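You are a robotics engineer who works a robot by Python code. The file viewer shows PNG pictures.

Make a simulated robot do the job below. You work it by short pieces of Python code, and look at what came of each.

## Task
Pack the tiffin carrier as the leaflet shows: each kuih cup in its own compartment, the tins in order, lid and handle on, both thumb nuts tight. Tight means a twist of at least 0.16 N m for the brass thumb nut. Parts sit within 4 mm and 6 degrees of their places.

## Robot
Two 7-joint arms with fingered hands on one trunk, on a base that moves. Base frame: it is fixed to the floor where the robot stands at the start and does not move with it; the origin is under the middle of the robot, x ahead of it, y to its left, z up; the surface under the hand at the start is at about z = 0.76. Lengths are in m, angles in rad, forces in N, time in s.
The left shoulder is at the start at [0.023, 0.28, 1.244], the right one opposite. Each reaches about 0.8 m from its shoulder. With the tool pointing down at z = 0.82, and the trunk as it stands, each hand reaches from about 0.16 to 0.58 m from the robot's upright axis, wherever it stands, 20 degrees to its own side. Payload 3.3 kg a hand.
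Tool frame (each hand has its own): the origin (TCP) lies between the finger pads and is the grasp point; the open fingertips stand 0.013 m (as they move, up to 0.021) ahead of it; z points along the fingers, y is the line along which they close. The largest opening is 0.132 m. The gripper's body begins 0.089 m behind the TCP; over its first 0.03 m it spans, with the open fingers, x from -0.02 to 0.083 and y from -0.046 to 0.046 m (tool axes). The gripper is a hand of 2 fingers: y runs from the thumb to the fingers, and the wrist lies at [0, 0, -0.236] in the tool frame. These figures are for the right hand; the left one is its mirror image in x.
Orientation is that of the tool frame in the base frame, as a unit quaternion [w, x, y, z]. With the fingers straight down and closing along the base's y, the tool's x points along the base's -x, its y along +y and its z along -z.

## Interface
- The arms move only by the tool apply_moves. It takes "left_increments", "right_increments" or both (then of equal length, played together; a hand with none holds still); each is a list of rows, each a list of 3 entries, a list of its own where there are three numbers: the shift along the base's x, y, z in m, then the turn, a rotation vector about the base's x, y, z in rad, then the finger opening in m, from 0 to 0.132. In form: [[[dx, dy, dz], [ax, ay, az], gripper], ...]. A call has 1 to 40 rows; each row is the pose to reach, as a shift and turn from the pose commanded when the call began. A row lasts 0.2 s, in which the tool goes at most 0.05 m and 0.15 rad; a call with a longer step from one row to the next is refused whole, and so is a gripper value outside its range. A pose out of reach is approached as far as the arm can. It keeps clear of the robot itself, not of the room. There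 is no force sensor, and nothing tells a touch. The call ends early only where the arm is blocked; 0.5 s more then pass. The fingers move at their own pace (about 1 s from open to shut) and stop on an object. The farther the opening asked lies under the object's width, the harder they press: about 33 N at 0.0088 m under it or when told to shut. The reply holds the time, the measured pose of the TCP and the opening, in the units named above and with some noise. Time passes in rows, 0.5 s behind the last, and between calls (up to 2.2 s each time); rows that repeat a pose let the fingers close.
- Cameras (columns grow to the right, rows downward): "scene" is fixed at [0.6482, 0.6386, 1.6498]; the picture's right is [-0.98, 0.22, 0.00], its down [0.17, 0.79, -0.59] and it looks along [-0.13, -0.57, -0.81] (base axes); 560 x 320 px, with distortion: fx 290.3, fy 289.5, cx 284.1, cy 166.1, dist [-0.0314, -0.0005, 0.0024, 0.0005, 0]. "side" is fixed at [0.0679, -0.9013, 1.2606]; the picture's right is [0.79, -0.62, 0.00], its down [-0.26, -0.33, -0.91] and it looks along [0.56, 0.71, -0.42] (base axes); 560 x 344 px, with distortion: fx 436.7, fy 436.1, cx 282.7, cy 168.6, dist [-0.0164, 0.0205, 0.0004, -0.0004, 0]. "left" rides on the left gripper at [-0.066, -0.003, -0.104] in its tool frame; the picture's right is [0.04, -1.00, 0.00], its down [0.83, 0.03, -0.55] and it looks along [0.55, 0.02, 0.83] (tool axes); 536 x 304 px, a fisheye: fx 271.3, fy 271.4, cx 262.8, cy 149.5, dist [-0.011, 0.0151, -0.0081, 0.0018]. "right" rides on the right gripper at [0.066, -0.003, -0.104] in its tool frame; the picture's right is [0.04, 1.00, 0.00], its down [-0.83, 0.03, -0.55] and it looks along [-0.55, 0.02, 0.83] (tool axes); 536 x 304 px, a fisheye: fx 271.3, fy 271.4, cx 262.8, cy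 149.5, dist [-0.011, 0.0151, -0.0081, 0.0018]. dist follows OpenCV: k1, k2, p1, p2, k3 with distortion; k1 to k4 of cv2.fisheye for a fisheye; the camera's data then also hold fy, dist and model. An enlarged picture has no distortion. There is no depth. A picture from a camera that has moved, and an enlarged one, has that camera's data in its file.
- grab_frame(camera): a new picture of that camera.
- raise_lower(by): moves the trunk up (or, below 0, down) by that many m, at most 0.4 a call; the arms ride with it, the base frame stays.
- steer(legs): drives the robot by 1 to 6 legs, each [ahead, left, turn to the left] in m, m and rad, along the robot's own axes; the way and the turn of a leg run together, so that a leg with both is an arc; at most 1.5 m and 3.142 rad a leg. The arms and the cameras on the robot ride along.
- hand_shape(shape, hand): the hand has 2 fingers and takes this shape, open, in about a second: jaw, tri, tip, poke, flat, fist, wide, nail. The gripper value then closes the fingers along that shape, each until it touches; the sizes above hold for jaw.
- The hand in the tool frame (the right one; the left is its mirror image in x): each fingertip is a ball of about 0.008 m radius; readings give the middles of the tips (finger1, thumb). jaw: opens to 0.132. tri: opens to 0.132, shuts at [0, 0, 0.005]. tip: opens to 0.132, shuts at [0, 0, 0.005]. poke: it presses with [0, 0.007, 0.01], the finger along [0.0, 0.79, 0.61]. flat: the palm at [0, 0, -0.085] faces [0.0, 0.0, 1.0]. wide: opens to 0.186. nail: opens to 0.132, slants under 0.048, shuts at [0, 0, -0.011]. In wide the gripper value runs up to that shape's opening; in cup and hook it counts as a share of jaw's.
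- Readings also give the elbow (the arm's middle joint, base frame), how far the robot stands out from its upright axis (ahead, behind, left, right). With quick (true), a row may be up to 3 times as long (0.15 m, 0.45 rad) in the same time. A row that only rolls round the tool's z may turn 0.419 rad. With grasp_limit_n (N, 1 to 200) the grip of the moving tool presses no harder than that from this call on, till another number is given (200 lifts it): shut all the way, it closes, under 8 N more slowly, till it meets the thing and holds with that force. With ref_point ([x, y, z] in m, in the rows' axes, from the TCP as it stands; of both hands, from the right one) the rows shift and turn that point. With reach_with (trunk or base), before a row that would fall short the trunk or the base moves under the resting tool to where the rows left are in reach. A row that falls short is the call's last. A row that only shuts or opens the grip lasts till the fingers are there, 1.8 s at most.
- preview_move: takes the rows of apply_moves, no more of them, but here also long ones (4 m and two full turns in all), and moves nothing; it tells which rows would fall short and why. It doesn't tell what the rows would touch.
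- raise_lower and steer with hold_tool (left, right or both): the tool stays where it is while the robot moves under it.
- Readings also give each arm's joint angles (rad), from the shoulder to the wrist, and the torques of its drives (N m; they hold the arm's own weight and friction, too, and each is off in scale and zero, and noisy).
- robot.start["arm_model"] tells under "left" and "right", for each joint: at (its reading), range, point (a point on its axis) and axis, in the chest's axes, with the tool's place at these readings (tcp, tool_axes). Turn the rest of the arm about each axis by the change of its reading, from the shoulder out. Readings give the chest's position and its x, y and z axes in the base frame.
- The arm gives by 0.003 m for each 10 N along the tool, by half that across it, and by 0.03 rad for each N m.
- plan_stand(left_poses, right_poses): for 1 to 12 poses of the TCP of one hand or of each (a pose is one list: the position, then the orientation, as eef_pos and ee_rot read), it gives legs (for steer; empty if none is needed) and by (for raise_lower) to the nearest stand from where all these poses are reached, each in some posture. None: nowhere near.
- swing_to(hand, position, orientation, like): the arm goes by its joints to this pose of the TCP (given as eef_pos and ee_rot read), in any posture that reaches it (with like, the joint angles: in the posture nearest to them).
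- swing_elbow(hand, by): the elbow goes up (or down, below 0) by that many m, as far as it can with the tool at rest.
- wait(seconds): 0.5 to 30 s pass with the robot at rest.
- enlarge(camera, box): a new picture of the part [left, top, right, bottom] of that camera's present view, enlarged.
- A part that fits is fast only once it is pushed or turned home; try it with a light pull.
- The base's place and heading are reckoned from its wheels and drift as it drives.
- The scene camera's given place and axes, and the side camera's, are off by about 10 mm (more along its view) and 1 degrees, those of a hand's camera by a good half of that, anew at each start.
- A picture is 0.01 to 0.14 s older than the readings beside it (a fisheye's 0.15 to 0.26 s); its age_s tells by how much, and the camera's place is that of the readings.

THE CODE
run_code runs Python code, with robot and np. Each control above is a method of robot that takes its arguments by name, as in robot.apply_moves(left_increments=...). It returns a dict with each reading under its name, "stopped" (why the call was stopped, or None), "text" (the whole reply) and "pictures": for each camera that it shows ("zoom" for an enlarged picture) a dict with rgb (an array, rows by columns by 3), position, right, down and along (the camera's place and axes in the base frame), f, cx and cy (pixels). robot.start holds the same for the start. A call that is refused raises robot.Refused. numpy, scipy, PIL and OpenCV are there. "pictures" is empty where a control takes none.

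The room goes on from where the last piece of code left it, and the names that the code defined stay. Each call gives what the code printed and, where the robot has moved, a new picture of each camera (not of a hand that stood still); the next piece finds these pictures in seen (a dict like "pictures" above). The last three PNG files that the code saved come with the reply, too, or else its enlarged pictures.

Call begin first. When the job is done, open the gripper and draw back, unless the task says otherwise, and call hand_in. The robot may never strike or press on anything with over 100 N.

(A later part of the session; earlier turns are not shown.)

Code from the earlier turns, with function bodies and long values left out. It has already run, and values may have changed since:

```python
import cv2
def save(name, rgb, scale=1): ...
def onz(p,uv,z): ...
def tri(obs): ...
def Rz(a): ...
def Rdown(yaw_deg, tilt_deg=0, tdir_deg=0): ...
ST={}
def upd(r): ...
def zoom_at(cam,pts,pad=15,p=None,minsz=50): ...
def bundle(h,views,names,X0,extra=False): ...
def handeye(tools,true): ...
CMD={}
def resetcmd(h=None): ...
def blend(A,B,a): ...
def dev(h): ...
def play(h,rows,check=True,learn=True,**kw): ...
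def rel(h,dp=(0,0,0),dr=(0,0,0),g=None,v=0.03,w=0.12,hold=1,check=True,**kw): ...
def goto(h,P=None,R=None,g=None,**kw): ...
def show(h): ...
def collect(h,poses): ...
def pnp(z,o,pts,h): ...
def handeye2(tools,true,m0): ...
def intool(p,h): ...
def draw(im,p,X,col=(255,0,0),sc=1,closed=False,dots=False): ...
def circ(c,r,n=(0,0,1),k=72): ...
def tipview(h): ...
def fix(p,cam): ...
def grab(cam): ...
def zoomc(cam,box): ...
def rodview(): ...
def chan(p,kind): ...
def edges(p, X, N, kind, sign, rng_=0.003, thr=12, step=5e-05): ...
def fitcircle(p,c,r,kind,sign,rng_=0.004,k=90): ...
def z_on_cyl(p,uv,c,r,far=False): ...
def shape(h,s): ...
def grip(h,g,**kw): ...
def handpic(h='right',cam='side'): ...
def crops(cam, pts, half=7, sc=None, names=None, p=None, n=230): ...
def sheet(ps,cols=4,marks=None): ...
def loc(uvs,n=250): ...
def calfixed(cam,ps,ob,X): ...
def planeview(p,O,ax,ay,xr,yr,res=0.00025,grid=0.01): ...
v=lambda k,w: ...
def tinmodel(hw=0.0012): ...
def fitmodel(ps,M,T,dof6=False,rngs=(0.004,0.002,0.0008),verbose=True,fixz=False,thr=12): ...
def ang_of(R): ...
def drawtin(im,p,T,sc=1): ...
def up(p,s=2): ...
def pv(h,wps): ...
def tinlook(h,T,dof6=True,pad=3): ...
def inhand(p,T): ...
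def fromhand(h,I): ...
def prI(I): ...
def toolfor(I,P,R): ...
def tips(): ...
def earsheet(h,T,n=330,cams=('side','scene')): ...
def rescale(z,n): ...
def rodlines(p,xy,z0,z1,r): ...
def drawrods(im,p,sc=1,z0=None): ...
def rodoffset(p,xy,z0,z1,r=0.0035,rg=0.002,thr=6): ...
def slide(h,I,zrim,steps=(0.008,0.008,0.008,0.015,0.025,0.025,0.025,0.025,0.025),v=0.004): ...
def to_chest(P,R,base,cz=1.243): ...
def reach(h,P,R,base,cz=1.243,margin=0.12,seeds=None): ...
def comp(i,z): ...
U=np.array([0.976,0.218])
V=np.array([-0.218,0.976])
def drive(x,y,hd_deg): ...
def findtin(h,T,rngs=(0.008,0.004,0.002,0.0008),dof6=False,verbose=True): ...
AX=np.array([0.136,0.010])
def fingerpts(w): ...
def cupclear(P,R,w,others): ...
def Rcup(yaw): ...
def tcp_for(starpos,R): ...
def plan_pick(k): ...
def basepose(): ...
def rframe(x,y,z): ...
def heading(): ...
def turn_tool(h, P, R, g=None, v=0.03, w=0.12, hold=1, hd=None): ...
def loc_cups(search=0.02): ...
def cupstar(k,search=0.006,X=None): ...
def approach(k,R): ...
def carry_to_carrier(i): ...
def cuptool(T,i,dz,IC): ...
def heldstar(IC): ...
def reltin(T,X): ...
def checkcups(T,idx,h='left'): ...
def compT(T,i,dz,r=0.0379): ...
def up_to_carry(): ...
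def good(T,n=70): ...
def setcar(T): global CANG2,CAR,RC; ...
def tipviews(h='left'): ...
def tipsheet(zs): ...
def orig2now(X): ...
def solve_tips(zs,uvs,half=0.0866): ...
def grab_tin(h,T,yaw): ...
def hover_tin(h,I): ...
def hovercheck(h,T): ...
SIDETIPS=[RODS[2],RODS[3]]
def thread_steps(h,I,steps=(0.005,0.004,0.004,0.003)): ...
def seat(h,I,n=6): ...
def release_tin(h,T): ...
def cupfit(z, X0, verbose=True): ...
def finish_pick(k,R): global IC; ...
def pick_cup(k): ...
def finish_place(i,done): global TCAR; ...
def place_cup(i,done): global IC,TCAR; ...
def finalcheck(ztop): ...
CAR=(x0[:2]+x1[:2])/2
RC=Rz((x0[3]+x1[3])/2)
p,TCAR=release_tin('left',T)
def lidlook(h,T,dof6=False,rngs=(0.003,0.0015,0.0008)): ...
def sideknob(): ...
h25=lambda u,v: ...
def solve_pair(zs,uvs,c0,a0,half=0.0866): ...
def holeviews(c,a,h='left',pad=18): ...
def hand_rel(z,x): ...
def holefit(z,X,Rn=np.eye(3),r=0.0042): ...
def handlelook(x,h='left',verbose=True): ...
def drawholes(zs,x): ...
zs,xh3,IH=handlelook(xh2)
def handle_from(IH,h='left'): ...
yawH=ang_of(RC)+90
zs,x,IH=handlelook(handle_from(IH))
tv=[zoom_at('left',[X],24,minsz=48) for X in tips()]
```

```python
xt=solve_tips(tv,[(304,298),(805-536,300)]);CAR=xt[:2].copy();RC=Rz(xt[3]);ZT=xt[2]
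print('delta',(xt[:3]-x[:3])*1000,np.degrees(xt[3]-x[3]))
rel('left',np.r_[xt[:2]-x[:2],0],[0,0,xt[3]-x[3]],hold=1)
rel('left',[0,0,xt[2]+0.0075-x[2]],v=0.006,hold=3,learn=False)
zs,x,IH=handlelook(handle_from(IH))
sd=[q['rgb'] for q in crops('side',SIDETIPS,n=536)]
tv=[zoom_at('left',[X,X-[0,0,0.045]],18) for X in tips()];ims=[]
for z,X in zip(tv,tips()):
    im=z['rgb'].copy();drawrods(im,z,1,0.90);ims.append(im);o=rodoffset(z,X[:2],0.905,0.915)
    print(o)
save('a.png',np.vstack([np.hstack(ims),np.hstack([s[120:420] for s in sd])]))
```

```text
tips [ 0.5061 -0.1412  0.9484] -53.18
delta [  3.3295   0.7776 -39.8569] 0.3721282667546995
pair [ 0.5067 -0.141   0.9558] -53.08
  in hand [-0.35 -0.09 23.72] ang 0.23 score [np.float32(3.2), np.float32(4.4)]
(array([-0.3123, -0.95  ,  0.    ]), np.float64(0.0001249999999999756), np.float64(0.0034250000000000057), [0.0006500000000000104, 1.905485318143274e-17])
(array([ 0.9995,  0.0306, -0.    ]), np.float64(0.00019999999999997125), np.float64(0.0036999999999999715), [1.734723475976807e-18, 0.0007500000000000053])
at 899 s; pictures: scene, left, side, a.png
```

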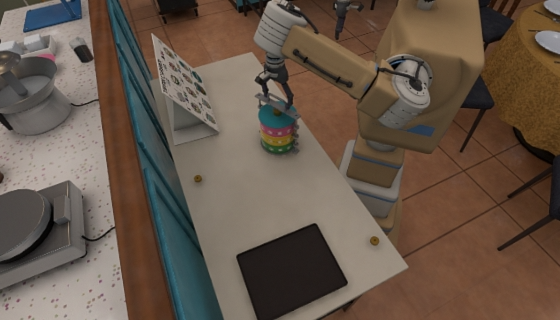

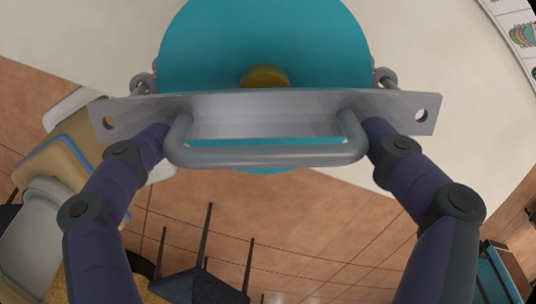

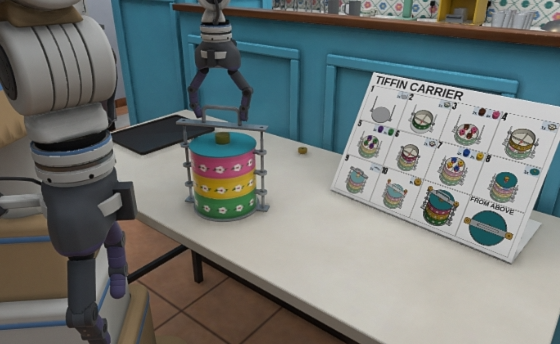

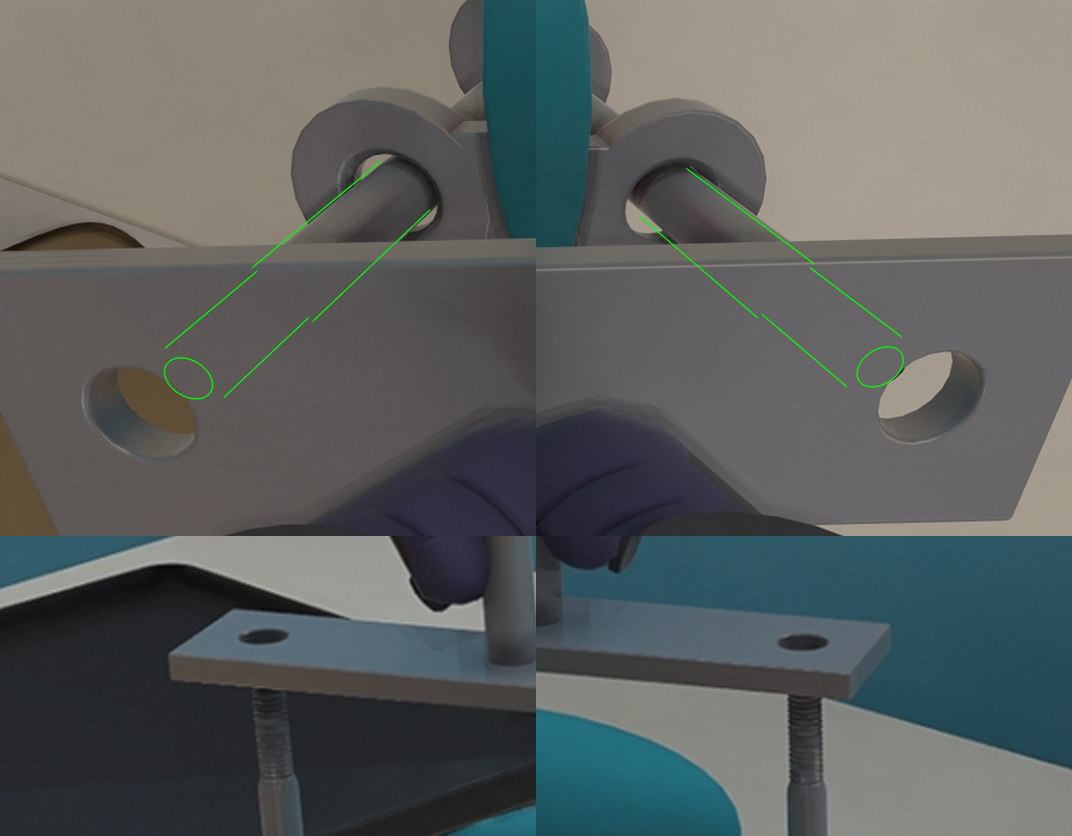

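```python
rel('left',[-0.0003,-0.0002,-0.0025],hold=2)
for i in range(2):
    zs,x,I2=handlelook(handle_from(IH))
    assert np.linalg.norm(I2[0]-IH[0])<0.0012
    rel('left',[0,0,-0.0028],v=0.0015,hold=2)
zs=holeviews(handle_from(IH)[:3],xt[3],pad=24);print(dev('left'))
sd=[q['rgb'] for q in crops('side',SIDETIPS,n=536)]
save('a.png',np.vstack([tipsheet(zs)[120:420],np.hstack([s[120:420] for s in sd])]))
```

```text
pair [ 0.5064 -0.1409  0.9533] -53.13
  in hand [-0.37 -0.13 23.72] ang 0.26 score [np.float32(3.4), np.float32(4.0)]
pair [ 0.5059 -0.1411  0.9507] -53.21
  in hand [-0.21 -0.   23.77] ang 0.34 score [np.float32(3.5), np.float32(4.3)]
(array([-0.9026, -0.3978,  1.9559]), array([ 0.1664,  0.1526, -0.089 ]))
at 901 s; pictures: scene, left, side, a.png
```

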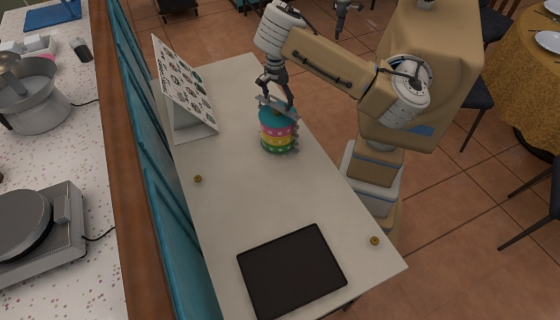

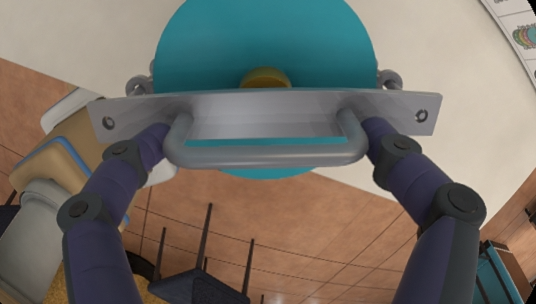

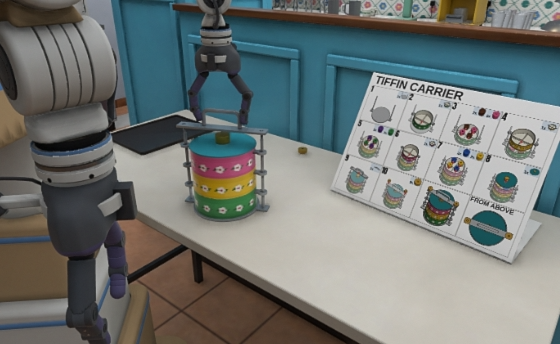

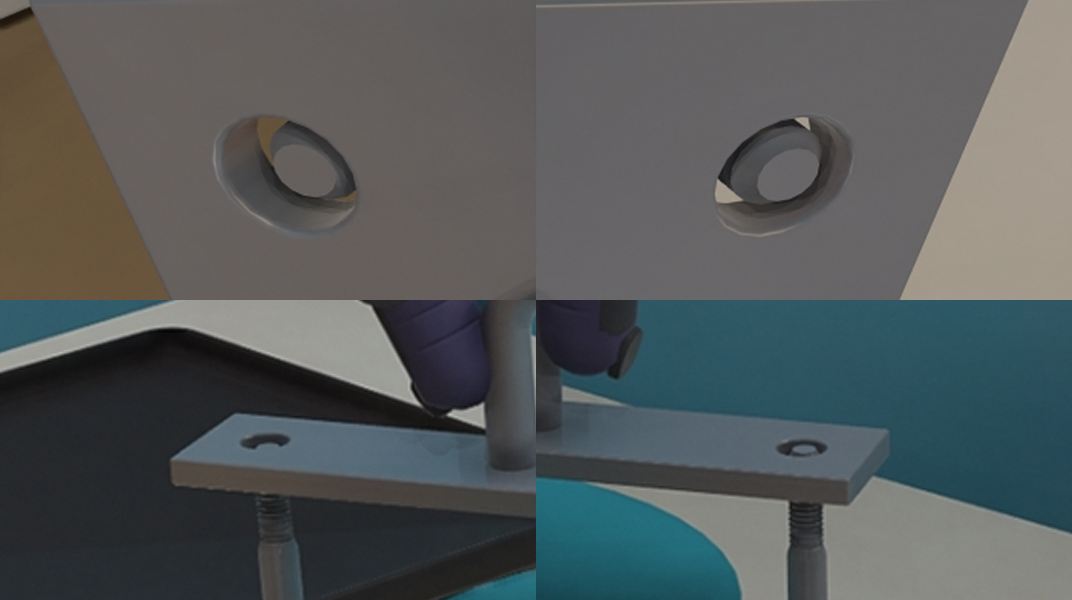

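```python
def sidebar(): return zoomc('side',[176,115,272,150])
def shift(a,b,box):
    x0,y0,x1,y1=box;A=a['rgb'][y0:y1,x0:x1];m=cv2.matchTemplate(b['rgb'],A,cv2.TM_CCOEFF_NORMED);_,v,_,l=cv2.minMaxLoc(m);return l[0]-x0,l[1]-y0,round(v,2)
ims=[]
for dz in (0.004,0.004,0.002,0.0015,0.0015):
    rel('left',[0,0,-dz],v=0.002,hold=2);s=sidebar();ims.append(s['rgb'][90:260]);print(CMD['left'][0][2].round(4),dev('left')[0].round(1),ST['left_gripper_width'])
zs=holeviews(handle_from(IH)[:3],xt[3],pad=24)
save('a.png',np.vstack(ims),1.4);save('b.png',tipsheet(zs)[120:420])
```

```text
0.9675 [-0.5 -1.5  0.8] 0.0818
0.9635 [-0.7 -0.9  2.2] 0.0818
0.9615 [-0.1 -1.2  0.8] 0.0818
0.96 [-0.2 -1.7  1.2] 0.0817
0.9585 [-0.2 -1.8  2.4] 0.0817
at 906 s; pictures: scene, left, side, a.png, b.png
```

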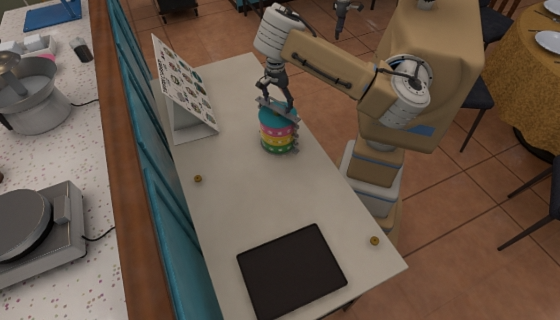

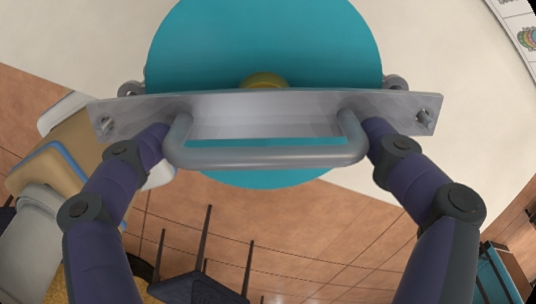

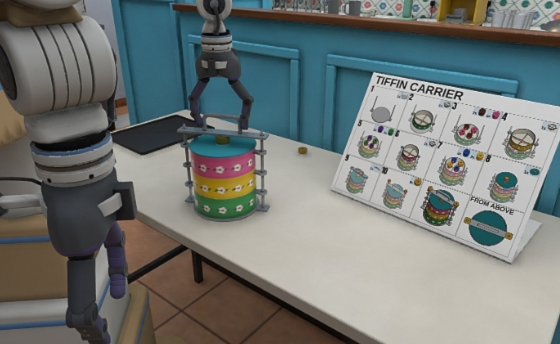

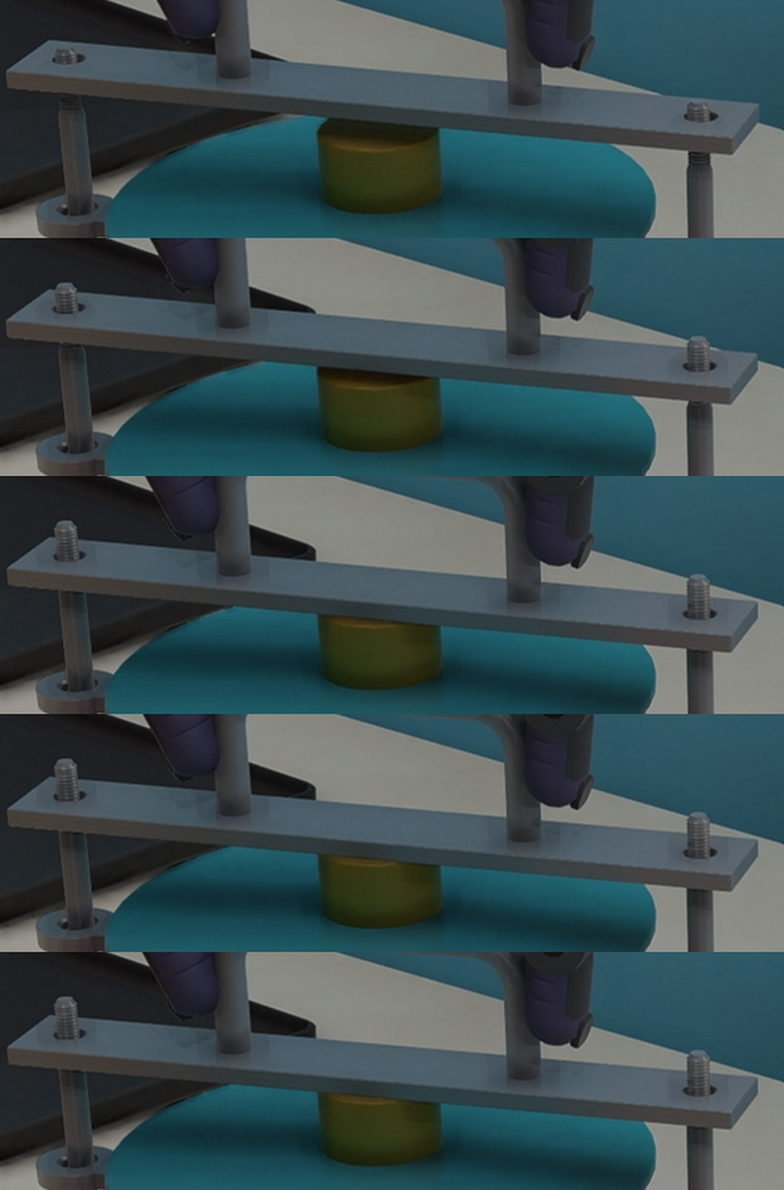

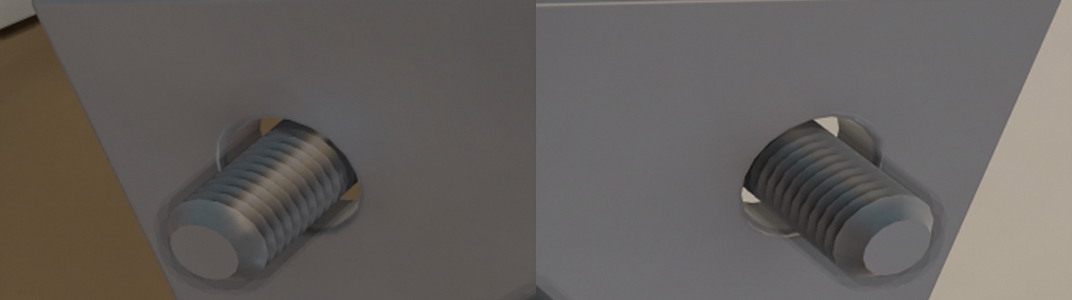

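```python
rel('left',[0,0,0.0012],hold=1);grip('left',0.092);grip('left',0.104)
rel('left',[0,0,0.06],v=0.012,hold=3,learn=False);show('left')
save('a.png',sidebar()['rgb'],1.6)
N1=orig2now([0.838,-0.013,0.775]);print(N1)
zs=zoom_at('side',[[0.838,-0.013,0.77]],14,minsz=28);save('b.png',zs['rgb'])
for dzc in (0,-0.1,-0.15):
  for v_ in (-0.02,-0.1,-0.18):
    print(dzc,v_,[ (hd,int(reach('left',np.r_[N1[:2],0.772],Rdown(30),np.r_[0.135*U+v_*V,np.radians(hd)],1.245+dzc,0.15) is not None)) for hd in (-30,-40,-50,-60)])
```

```text
left cmd [ 0.506  -0.141   1.0197] yaw 37.2 z [-0.001  0.    -1.   ] dev [-0.7  0.2 -0.1] [ 0.09  0.01 -0.09] w 0.1036 q [ 2.05  0.02 -1.93  1.54 -1.24  0.47 -0.4 ] chest z 1.2428
[ 0.8373 -0.0277  0.775 ]
0 -0.02 [(-30, 0), (-40, 0), (-50, 0), (-60, 1)]
0 -0.1 [(-30, 0), (-40, 0), (-50, 1), (-60, 1)]
0 -0.18 [(-30, 0), (-40, 1), (-50, 1), (-60, 1)]
-0.1 -0.02 [(-30, 0), (-40, 0), (-50, 0), (-60, 1)]
-0.1 -0.1 [(-30, 0), (-40, 0), (-50, 1), (-60, 1)]
-0.1 -0.18 [(-30, 0), (-40, 1), (-50, 1), (-60, 1)]
-0.15 -0.02 [(-30, 0), (-40, 0), (-50, 1), (-60, 1)]
-0.15 -0.1 [(-30, 0), (-40, 1), (-50, 1), (-60, 1)]
-0.15 -0.18 [(-30, 0), (-40, 1), (-50, 1), (-60, 1)]
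at 910 s; pictures: scene, left, side, a.png, b.png
```

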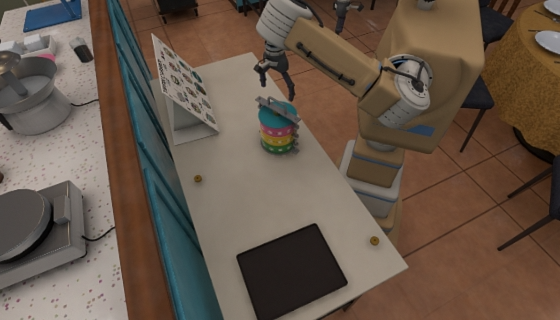

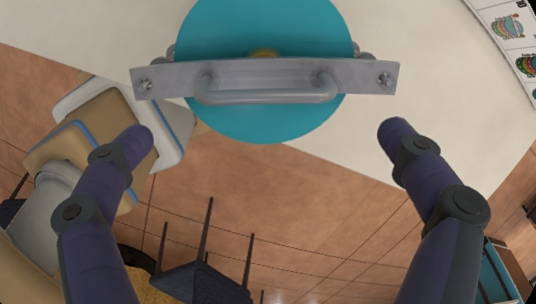

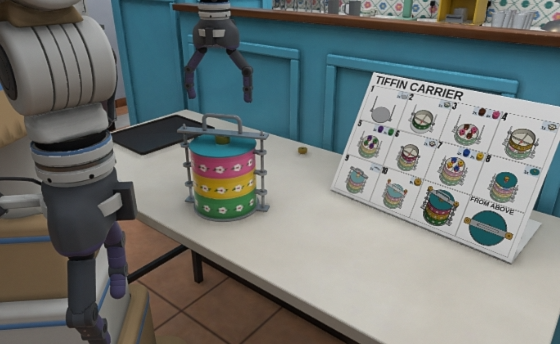

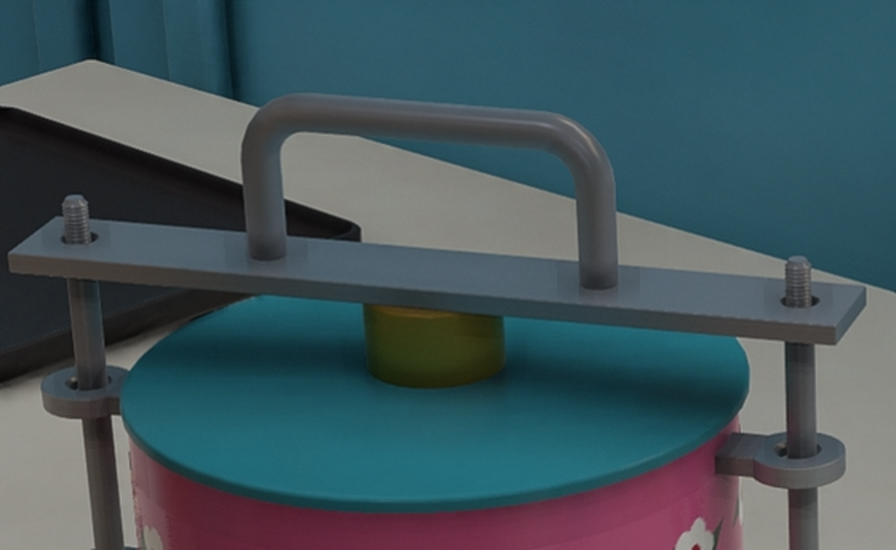

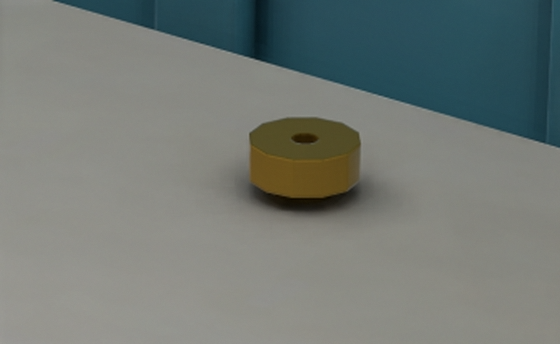

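```python
goto('left',np.r_[CMD['left'][0][:2],1.04],g=0.06)
turn_tool('left',rframe(0.45,0.30,1.04),Rdown(0))
drive(*AX,-40)
RN=Rdown(-10,30,-10)
print(pv('left',[([0.76,-0.02,0.95],RN),(np.r_[N1[:2],0.85],RN),(np.r_[N1[:2],0.772],RN)]))
turn_tool('left',[0.76,-0.02,0.95],RN,g=0.046);goto('left',np.r_[N1[:2],0.86],hold=3);show('left')
NV=[zoom_at('left',circ(N1,0.035),4)]
goto('left',np.r_[N1[:2]+[-0.05,0.03],0.83],hold=3);NV.append(zoom_at('left',circ(N1,0.035),4));show('left')
save('a.png',np.hstack([z['rgb'] for z in NV]))
```

```text
base [0.13, 0.0125, -0.707] [0.538, 0.31, 0.46, 0.625]
every row is in reach
left cmd [ 0.8378 -0.0276  0.8595] yaw -10.1 z [ 0.493 -0.088 -0.866] dev [ 0.9  0.1 -1. ] [-0.01 -0.01 -0.03] w 0.0461 q [ 1.62  0.6  -2.22  1.21 -0.79 -0.26 -1.94] chest z 1.2399
left cmd [0.7876 0.0025 0.8294] yaw -10.1 z [ 0.493 -0.088 -0.866] dev [ 1.   0.6 -1.7] [-0.01 -0.01 -0.03] w 0.0461 q [ 1.59  0.73 -2.19  1.51 -0.81 -0.47 -1.85] chest z 1.2338
at 921 s; pictures: scene, right, left, side, a.png
```

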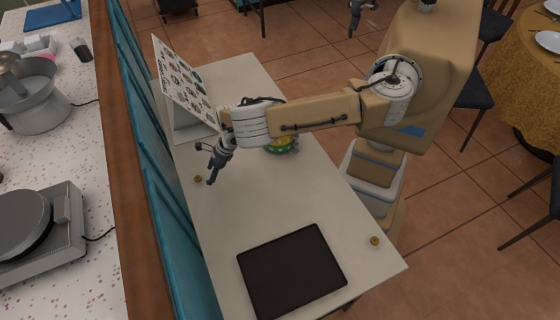

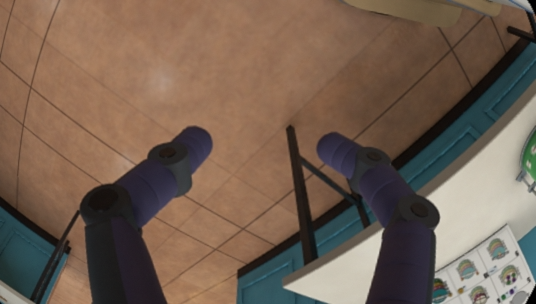

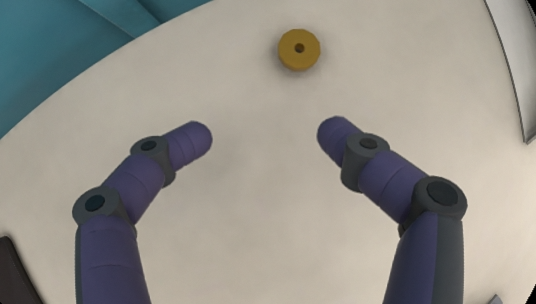

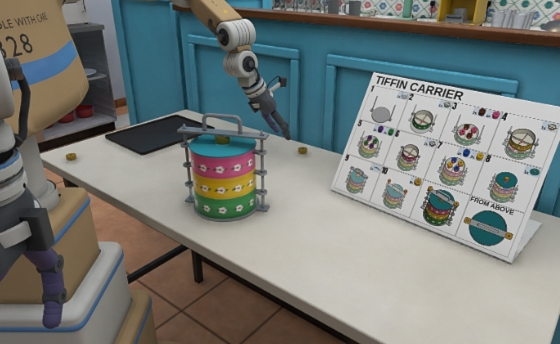

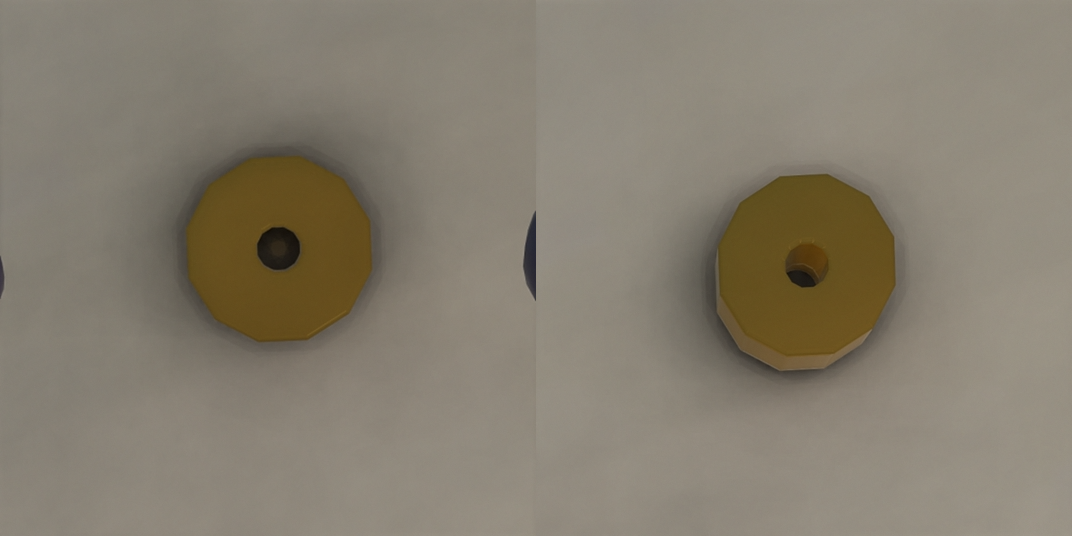

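```python
Xn,e=tri([(NV[0],(278,248)),(NV[1],(271,264))]);print(Xn,e)
Wp=onz(NV[0],[(254,156),(302,156),(346,178),(370,218),(371,268),(349,313),(308,338),(259,342),(215,319),(187,279),(186,229),(209,185)],Xn[2])
d=Wp-Xn;print(np.hypot(d[:,0],d[:,1]).round(4),(np.degrees(np.arctan2(d[:,1],d[:,0]))%30).round(1))
print('hole r',np.linalg.norm(np.diff(onz(NV[0],[(257,248),(300,248)],Xn[2]),axis=0))/2)
zs=zoom_at('side',[[0.838,-0.013,0.77]],14,minsz=28)
c=tri([(zs,(305,138)),(zoom_at('scene',[[0.838,-0.013,0.775]],14,minsz=28),(280,160))])[0]
Xs=onz(zs,(305,138),0.777)[0];dv_=Xs-zs['position'];dv_[2]=0;dv_/=np.linalg.norm(dv_)
save('a.png',planeview(zs,Xs,np.cross(dv_,[0,0,1]),[0,0,-1],(-0.025,0.025),(-0.01,0.025),0.00007,0.005))
```

```text
[ 0.8404 -0.0303  0.7748] [0.000380386853419999, 0.0003803868534199734]
[0.0141 0.0139 0.0141 0.0138 0.0136 0.0138 0.0137 0.014  0.0141 0.0144 0.0141 0.014 ] [4.3 5.3 5.6 7.4 6.5 5.3 5.6 5.4 5.3 6.2 6.5 6.6]
hole r 0.003149065608442036
at 921 s; pictures: a.png
```

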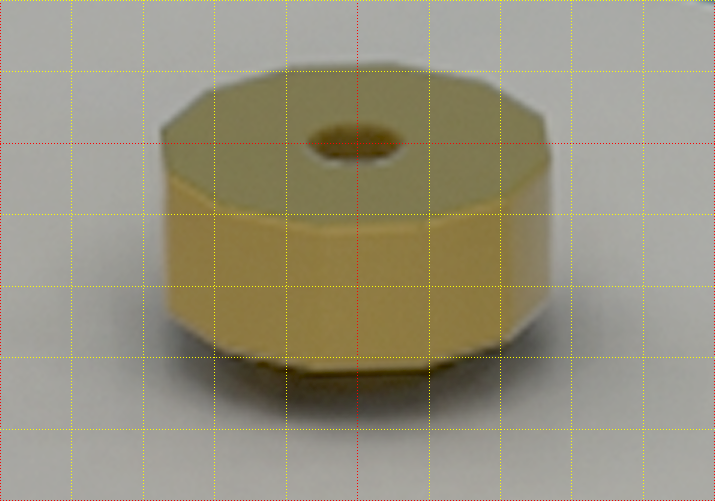

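```python
RNUT=0.0140;AF=RNUT*np.cos(np.pi/12)
def nutmodel():
    X=[];N=[]
    for k in range(12):
        a=k*np.pi/6;n=np.array([np.cos(a),np.sin(a),0]);t=np.cross([0,0,1],n)
        for s in np.linspace(-0.0026,0.0026,6): X.append(AF*n+s*t);N.append(n)
    return np.array(X),np.array(N)
NX,NN=nutmodel()
def nutfit(z,T,verbose=True,rngs=(0.003,0.0012,0.0005),fixz=False):
    # only flats that face away from the camera give a clean outline of the top face; the near ones give the head's lower edge
    P,R=T[0],T[1];v=R.T@(z['position']-P);away=(NN@v-AF)<0
    M=[(NX[away],NN[away],'sat',-1)]
    if (~away).any(): M.append((NX[~away]+[0,0,-0.010],NN[~away],'sat',-1))
    return fitmodel(z,M,(P,R),False,rngs,verbose,fixz=fixz,thr=8)
def nutlook(T,h='left',**kw):
    z=zoom_at(h,circ(T[0],0.024),4);return z,nutfit(z,T,**kw)
def drawnut(z,T):
    im=z['rgb'].copy();a=np.arange(13)*np.pi/6+np.pi/12
    draw(im,z,np.c_[RNUT*np.cos(a),RNUT*np.sin(a),0*a]@T[1].T+T[0]);draw(im,z,circ(T[0],0.00315));return im
TN=(Xn,Rz(np.radians(20.8)))
RN=Rdown(-9.2,30,-9.2)
def nut_tcp(T,R,depth=0.003): return T[0]-[0,0,depth]-0.005*R[:,2]
goto('left',nut_tcp(TN,RN)+[0,0,0.03],RN,g=0.04,hold=3,v=0.015);z,TN=nutlook(TN)
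goto('left',nut_tcp(TN,RN),v=0.006,hold=3,learn=False);z,TN=nutlook(TN);prI(inhand(z,TN));show('left')
ims=[drawnut(z,TN)]
grip('left',0.016,grasp_limit_n=8);grip('left',0.016);print(ST['left_gripper_width'])
z,TN=nutlook(TN);IN=inhand(z,TN);prI(IN)
rel('left',[0,0,0.02],v=0.005,hold=3);z,TN=nutlook(fromhand('left',IN));IN=inhand(z,TN);prI(IN);ims.append(drawnut(z,TN))
save('a.png',np.hstack(ims))
```

```text
fit [ 0.8408 -0.0301  0.7729] ang 21.31 tilt [0. 0.] inl 72/72 med 0.00
fit [ 0.8409 -0.0294  0.7729] ang 20.89 tilt [0. 0.] inl 72/72 med 0.00
in hand [-1.06  0.39  2.37] ang 146.34 tilt [-28.53   0.05]
left cmd [ 0.8383 -0.0297  0.7742] yaw -9.2 z [ 0.493 -0.08  -0.866] dev [ 0.8  0.8 -0. ] [0.07 0.18 0.06] w 0.0406 q [ 1.37  0.5  -2.15  0.93 -0.66 -0.25 -2.03] chest z 1.2347
0.0242
fit [ 0.8402 -0.0297  0.7733] ang 23.20 tilt [0. 0.] inl 58/59 med 0.01
in hand [-0.98  0.01  1.88] ang 143.90 tilt [-28.53  -0.  ]
fit [ 0.8408 -0.0293  0.792 ] ang 22.46 tilt [-0.09  0.  ] inl 59/59 med 0.00
in hand [-0.77  0.41  2.78] ang 144.72 tilt [-28.45   0.05]
at 927 s; pictures: scene, left, side, a.png
```

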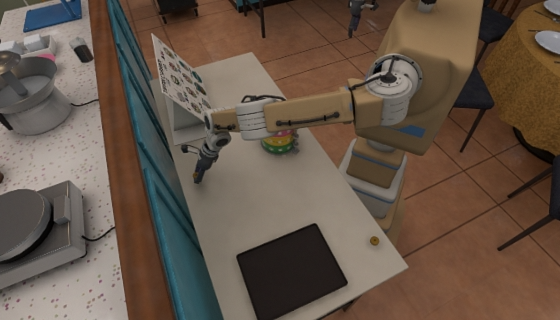

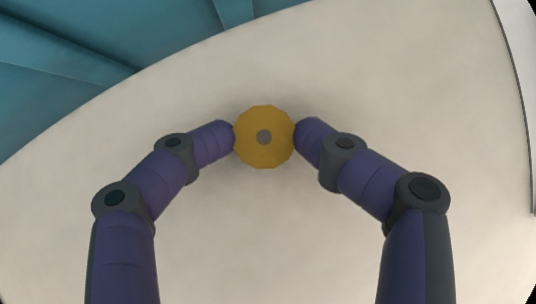

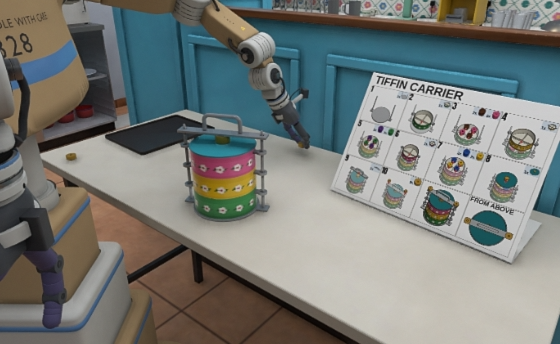

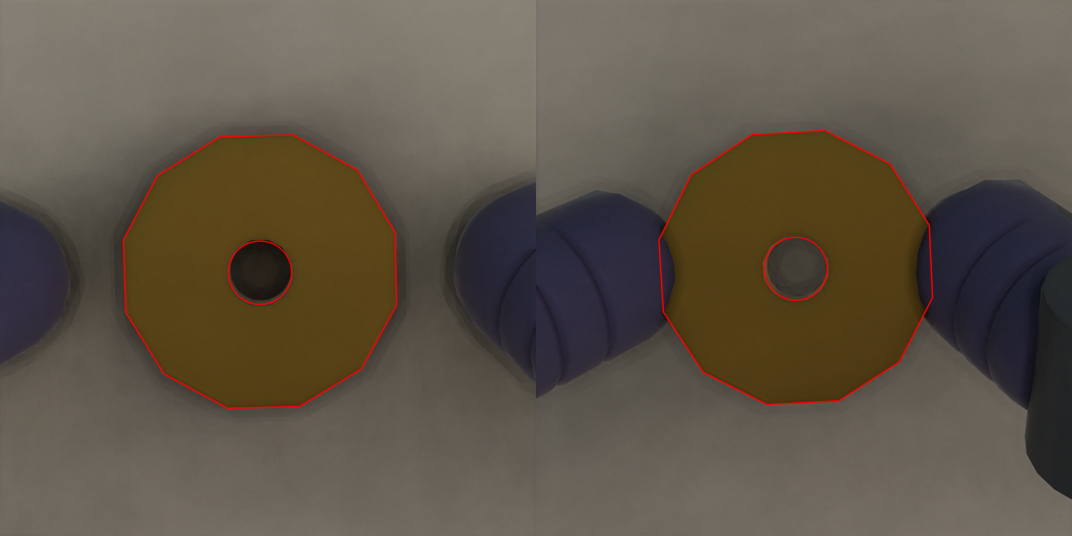

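```python
zp=0.7742
goto('left',[0.80,-0.01,0.83],v=0.02);goto('left',[0.675,0.03,0.81],v=0.02);goto('left',[0.675,0.03,zp+0.003],v=0.006,hold=3,learn=False)
z,TN=nutlook(fromhand('left',IN));I0=inhand(z,TN);prI(I0)
for j in range(4):
    rel('left',[0,0,-0.001],hold=2);z,TN=nutlook(fromhand('left',IN),verbose=False);I1=inhand(z,TN);print(CMD['left'][0][2].round(4),dev('left')[0].round(1),end=' ');prI(I1)
    if I1[0][2]-I0[0][2]<-0.0005: break
grip('left',0.04);rel('left',[0,0,0.05],v=0.012,hold=3);z,TN=nutlook(TN)
yawN=(ang_of(TN[1])+15)%30-15+30
turn_tool('left',np.r_[TN[0][:2],0.83],Rdown(yawN),hold=3);z,TN=nutlook(TN);show('left')
save('a.png',drawnut(z,TN))
```

```text
fit [0.6768 0.0303 0.7749] ang 22.65 tilt [-0.13  0.04] inl 59/59 med 0.01
in hand [-0.81  0.54  2.65] ang 144.52 tilt [-28.38   0.09]
0.7762 [ 0.2 -0.4  1.7] in hand [-0.87  0.5   2.46] ang 144.45 tilt [-28.4    0.08]
0.7752 [ 1.  -0.4 -1.3] in hand [-0.85  0.53  2.55] ang 144.41 tilt [-28.41   0.08]
0.7742 [ 0.7 -0.1 -0.5] in hand [-0.95  0.49  2.41] ang 144.52 tilt [-28.41   0.08]
0.7732 [ 0.6 -0.4  0.2] in hand [-0.95  0.17  2.07] ang 143.16 tilt [-28.41   0.02]
fit [0.677  0.0279 0.7731] ang 25.55 tilt [-0.13  0.03] inl 72/72 med 0.00
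fit [0.676  0.0274 0.7719] ang 25.76 tilt [-0.13  0.03] inl 72/72 med 0.04
left cmd [0.677  0.0279 0.8301] yaw 25.5 z [-0. -0. -1.] dev [-0.3  0.   1.1] [-0.02  0.1  -0.1 ] w 0.0395 q [ 1.52  0.79 -1.88  1.5  -1.2  -0.02 -1.29] chest z 1.2354
at 942 s; pictures: scene, left, side, a.png
```

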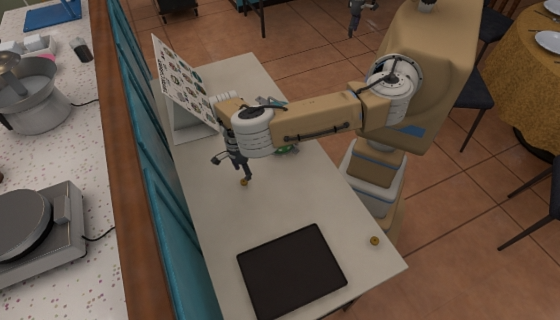

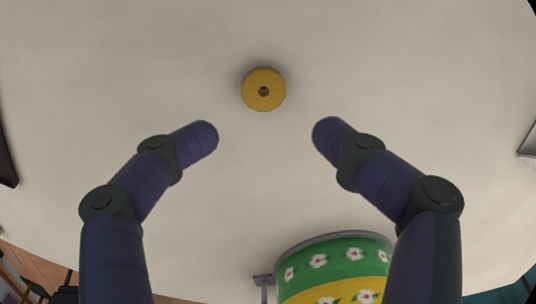

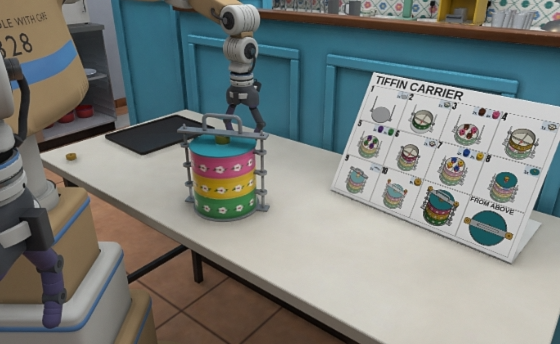

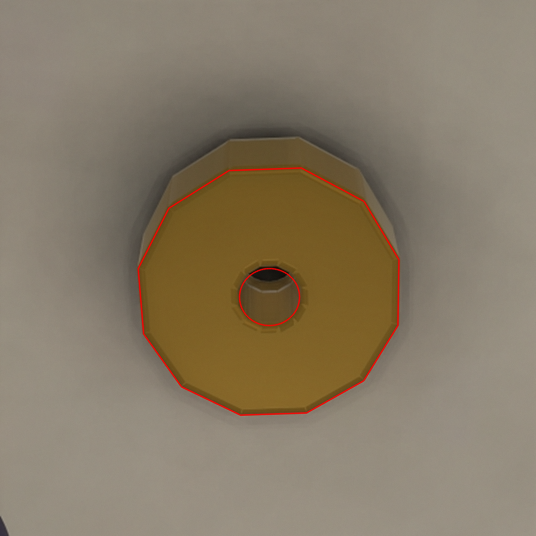

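```python
def pick_nut(TN,yaw):
    goto('left',np.r_[TN[0][:2],0.795],Rdown(yaw),g=0.04,hold=3,v=0.015);z,TN=nutlook(TN)
    goto('left',TN[0]+[0,0,0.003],v=0.005,hold=3,learn=False);z,TN=nutlook(TN);I=inhand(z,TN);prI(I)
    e=TN[0]+[0,0,0.003]-z['T'][0]
    if np.linalg.norm(e)>0.0006: rel('left',e,hold=3);z,TN=nutlook(TN);prI(inhand(z,TN))
    ims=[drawnut(z,TN)]
    grip('left',0.016,grasp_limit_n=12);grip('left',0.016);print(ST['left_gripper_width'],ST['left_fingertips'])
    z,TN=nutlook(TN);IN=inhand(z,TN);prI(IN)
    rel('left',[0,0,0.02],v=0.005,hold=3);z,TN=nutlook(fromhand('left',IN));IN=inhand(z,TN);prI(IN);ims.append(drawnut(z,TN))
    save('a.png',np.hstack(ims)[80:456]);return IN
IN=pick_nut(TN,25.7)
goto('left',np.r_[CMD['left'][0][:2],1.02],v=0.025)
turn_tool('left',[0.60,-0.12,1.03],Rdown(127),v=0.02)
turn_tool('left',np.r_[tips()[1][:2],0.99],Rdown(185),v=0.015,hold=3);show('left')
z,TN=nutlook(fromhand('left',IN));IN=inhand(z,TN);prI(IN)
save('b.png',zoom_at('left',[tips()[1],TN[0]],45)['rgb'],1.5)
```

```text
fit [0.6759 0.0269 0.7725] ang 25.80 tilt [-0.13  0.03] inl 72/72 med 0.04
fit [0.6754 0.0269 0.7735] ang 25.65 tilt [-0.13  0.03] inl 71/72 med 0.04
in hand [0.71 0.52 2.17] ang -179.79 tilt [0.15 0.12]
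fit [0.6752 0.0269 0.7733] ang 25.68 tilt [-0.13  0.03] inl 71/72 med 0.04
in hand [-0.15 -0.32  2.05] ang -179.83 tilt [0.15 0.16]
0.0249 [[-0.0002, 0.0175, 0.0037], [-0.0007, -0.0199, 0.0046]]
fit [0.6752 0.0267 0.7731] ang 23.76 tilt [-0.13  0.04] inl 53/57 med 0.04
in hand [-0.1  -0.45  2.24] ang -177.90 tilt [0.16 0.13]
fit [0.6751 0.027  0.7935] ang 23.87 tilt [-0.18  0.03] inl 57/57 med 0.02
in hand [-0.14 -0.37  2.28] ang -178.06 tilt [0.19 0.15]
left cmd [ 0.5581 -0.2104  0.99  ] yaw -175.0 z [-0. -0. -1.] dev [1.2 0.1 0.1] [ 0.   -0.   -0.06] w 0.025 q [ 1.93 -0.04 -2.05  1.08 -1.29  0.53  1.9 ] chest z 1.2357
fit [ 0.5582 -0.2104  0.9876] ang -178.18 tilt [ 0.2  -0.14] inl 52/54 med 0.01
in hand [-0.03 -0.02  2.21] ang -176.86 tilt [0.15 0.17]
at 958 s; pictures: scene, left, side, a.png, b.png
```

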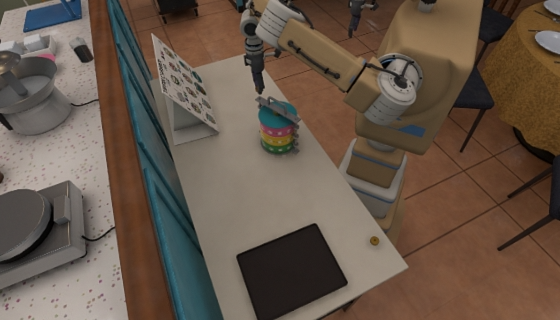

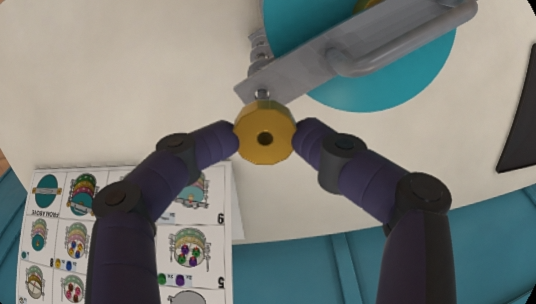

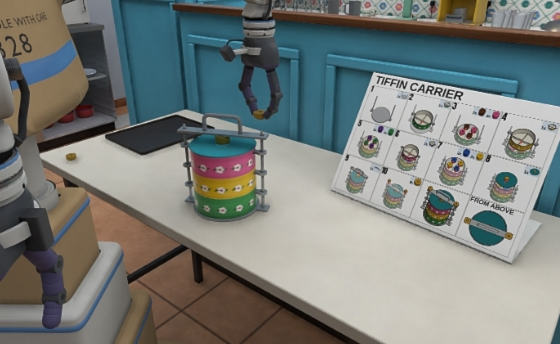

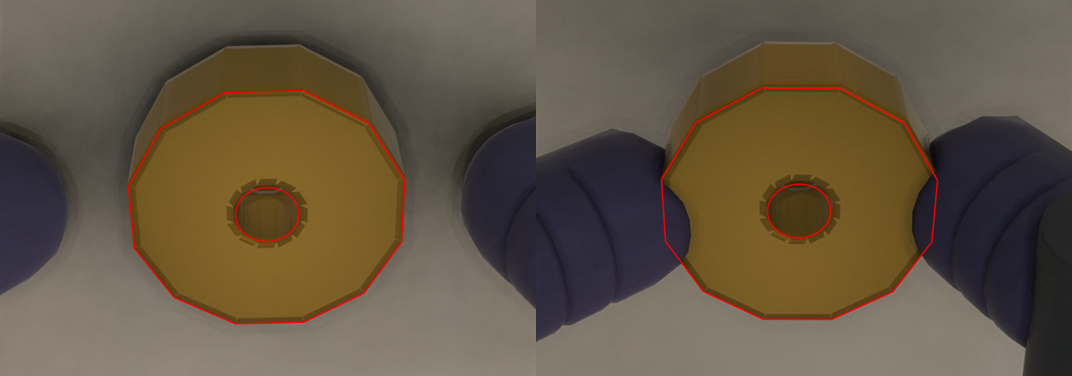

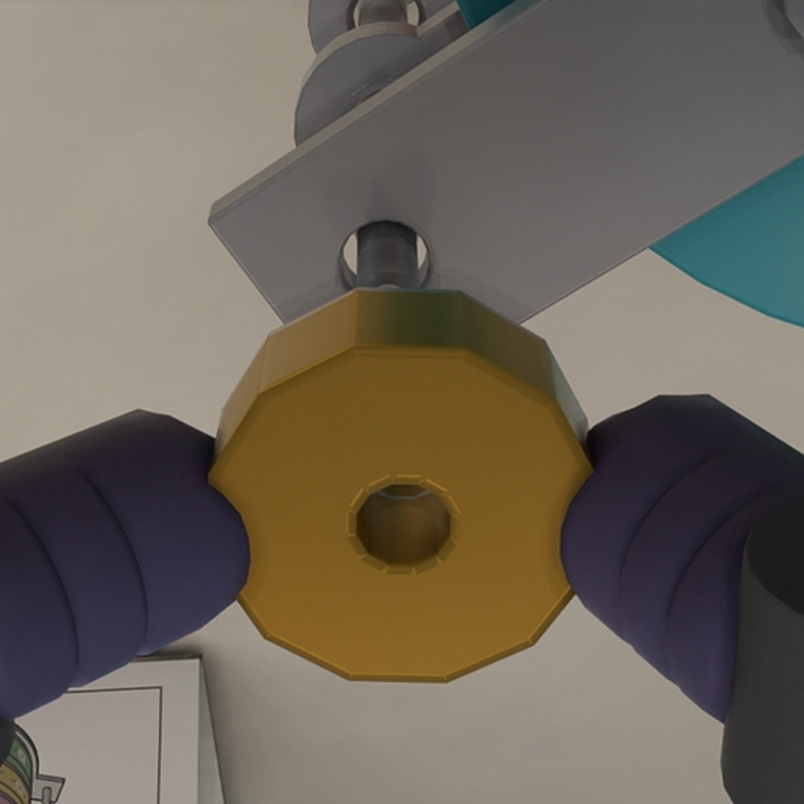

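```python
def tipview(i,pad=14):
    z=zoom_at('left',[tips()[i]-[0,0,0.004]],pad,minsz=2*pad);return z
rel('left',[0,0,0.012],hold=3);za=tipview(1);z,Ta=nutlook(fromhand('left',IN))
turn_tool('left',CMD['left'][0],Rdown(95),hold=3);zb=tipview(1);z,Tb=nutlook(fromhand('left',IN))
save('a.png',np.hstack([za['rgb'],zb['rgb']]))
```

```text
fit [ 0.558  -0.2107  0.9996] ang -178.28 tilt [ 0.17 -0.16] inl 53/55 med 0.01
fit [ 0.5581 -0.2101  0.9999] ang 91.63 tilt [-0.19 -0.2 ] inl 57/57 med 0.03
at 962 s; pictures: scene, left, side, a.png
```

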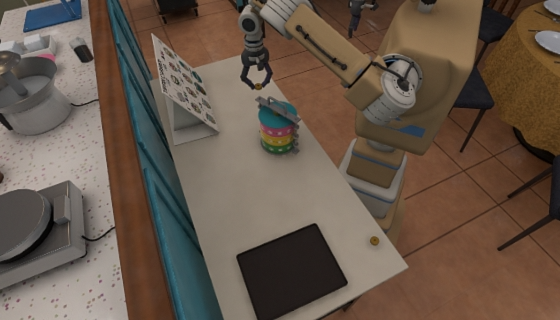

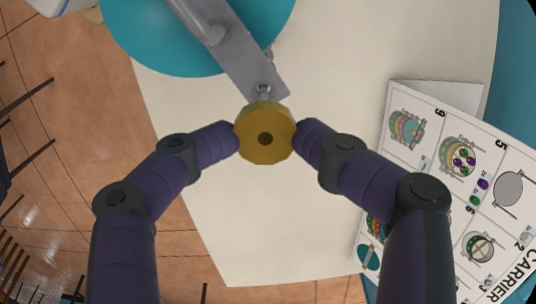

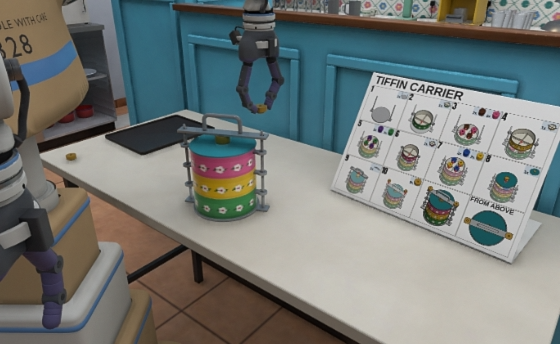

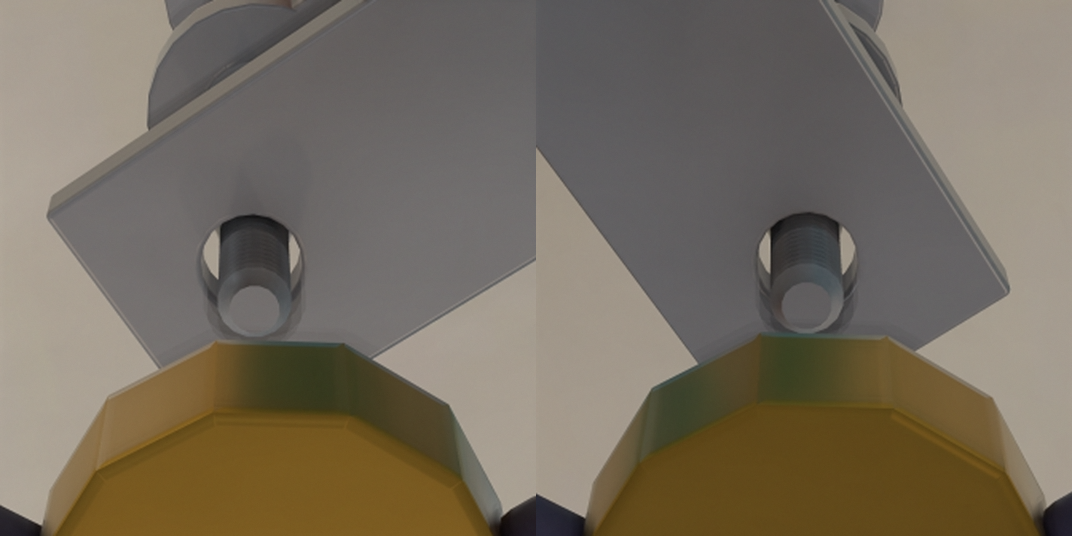

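```python
def tip_offset(views):
    A=[];b=[]
    for z,u,T in views:
        X=onz(z,u,ZT)[0];y=z['T'][1][:2,1];A.append(y);b.append(y@(X[:2]-T[0][:2]));print('tip minus nut',((X[:2]-T[0][:2])*1000).round(2),'across %.2f'%(b[-1]*1000))
    e=np.linalg.lstsq(np.array(A),np.array(b),rcond=None)[0];print('offset',e*1000,'tri',tri([(z,u) for z,u,T in views]));return e
e=tip_offset([(za,(255,309),Ta),(zb,(270,305),Tb)])
turn_tool('left',CMD['left'][0]+np.r_[e,0],Rdown(187),hold=2)
z,TN=nutlook(fromhand('left',IN));IN=inhand(z,TN);prI(IN)
rel('left',[0,0,ZT+0.0135+0.002-fromhand('left',IN)[0][2]],v=0.006,hold=3,learn=False);show('left')
def fixedviews(i,n=500):
    X=SIDETIPS[i]+[0,0,0.004]
    return [crops('side',[X],n=n)[0],crops('scene',[X],n=n)[0]]
fv=fixedviews(1);save('a.png',np.hstack([q['rgb'] for q in fv]))
```

```text
tip minus nut [ 1.36 -0.73] across 0.84
tip minus nut [-0.07 -1.7 ] across 0.22
offset [-0.1431 -0.8577] tri (array([ 0.5582, -0.2112,  0.9505]), [0.0003480437554481139, 0.0003480437554480797])
fit [ 0.5579 -0.2115  0.9998] ang -176.33 tilt [ 0.19 -0.15] inl 53/55 med 0.01
in hand [0.01 0.03 2.24] ang -176.53 tilt [0.1  0.13]
left cmd [ 0.558  -0.2113  0.9662] yaw -173.0 z [-0. -0. -1.] dev [ 0.3  0.9 -0.3] [-0.01  0.1   0.2 ] w 0.025 q [ 1.9  -0.05 -2.1   1.09 -1.22  0.53  1.98] chest z 1.2323
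at 968 s; pictures: scene, left, side, a.png
```

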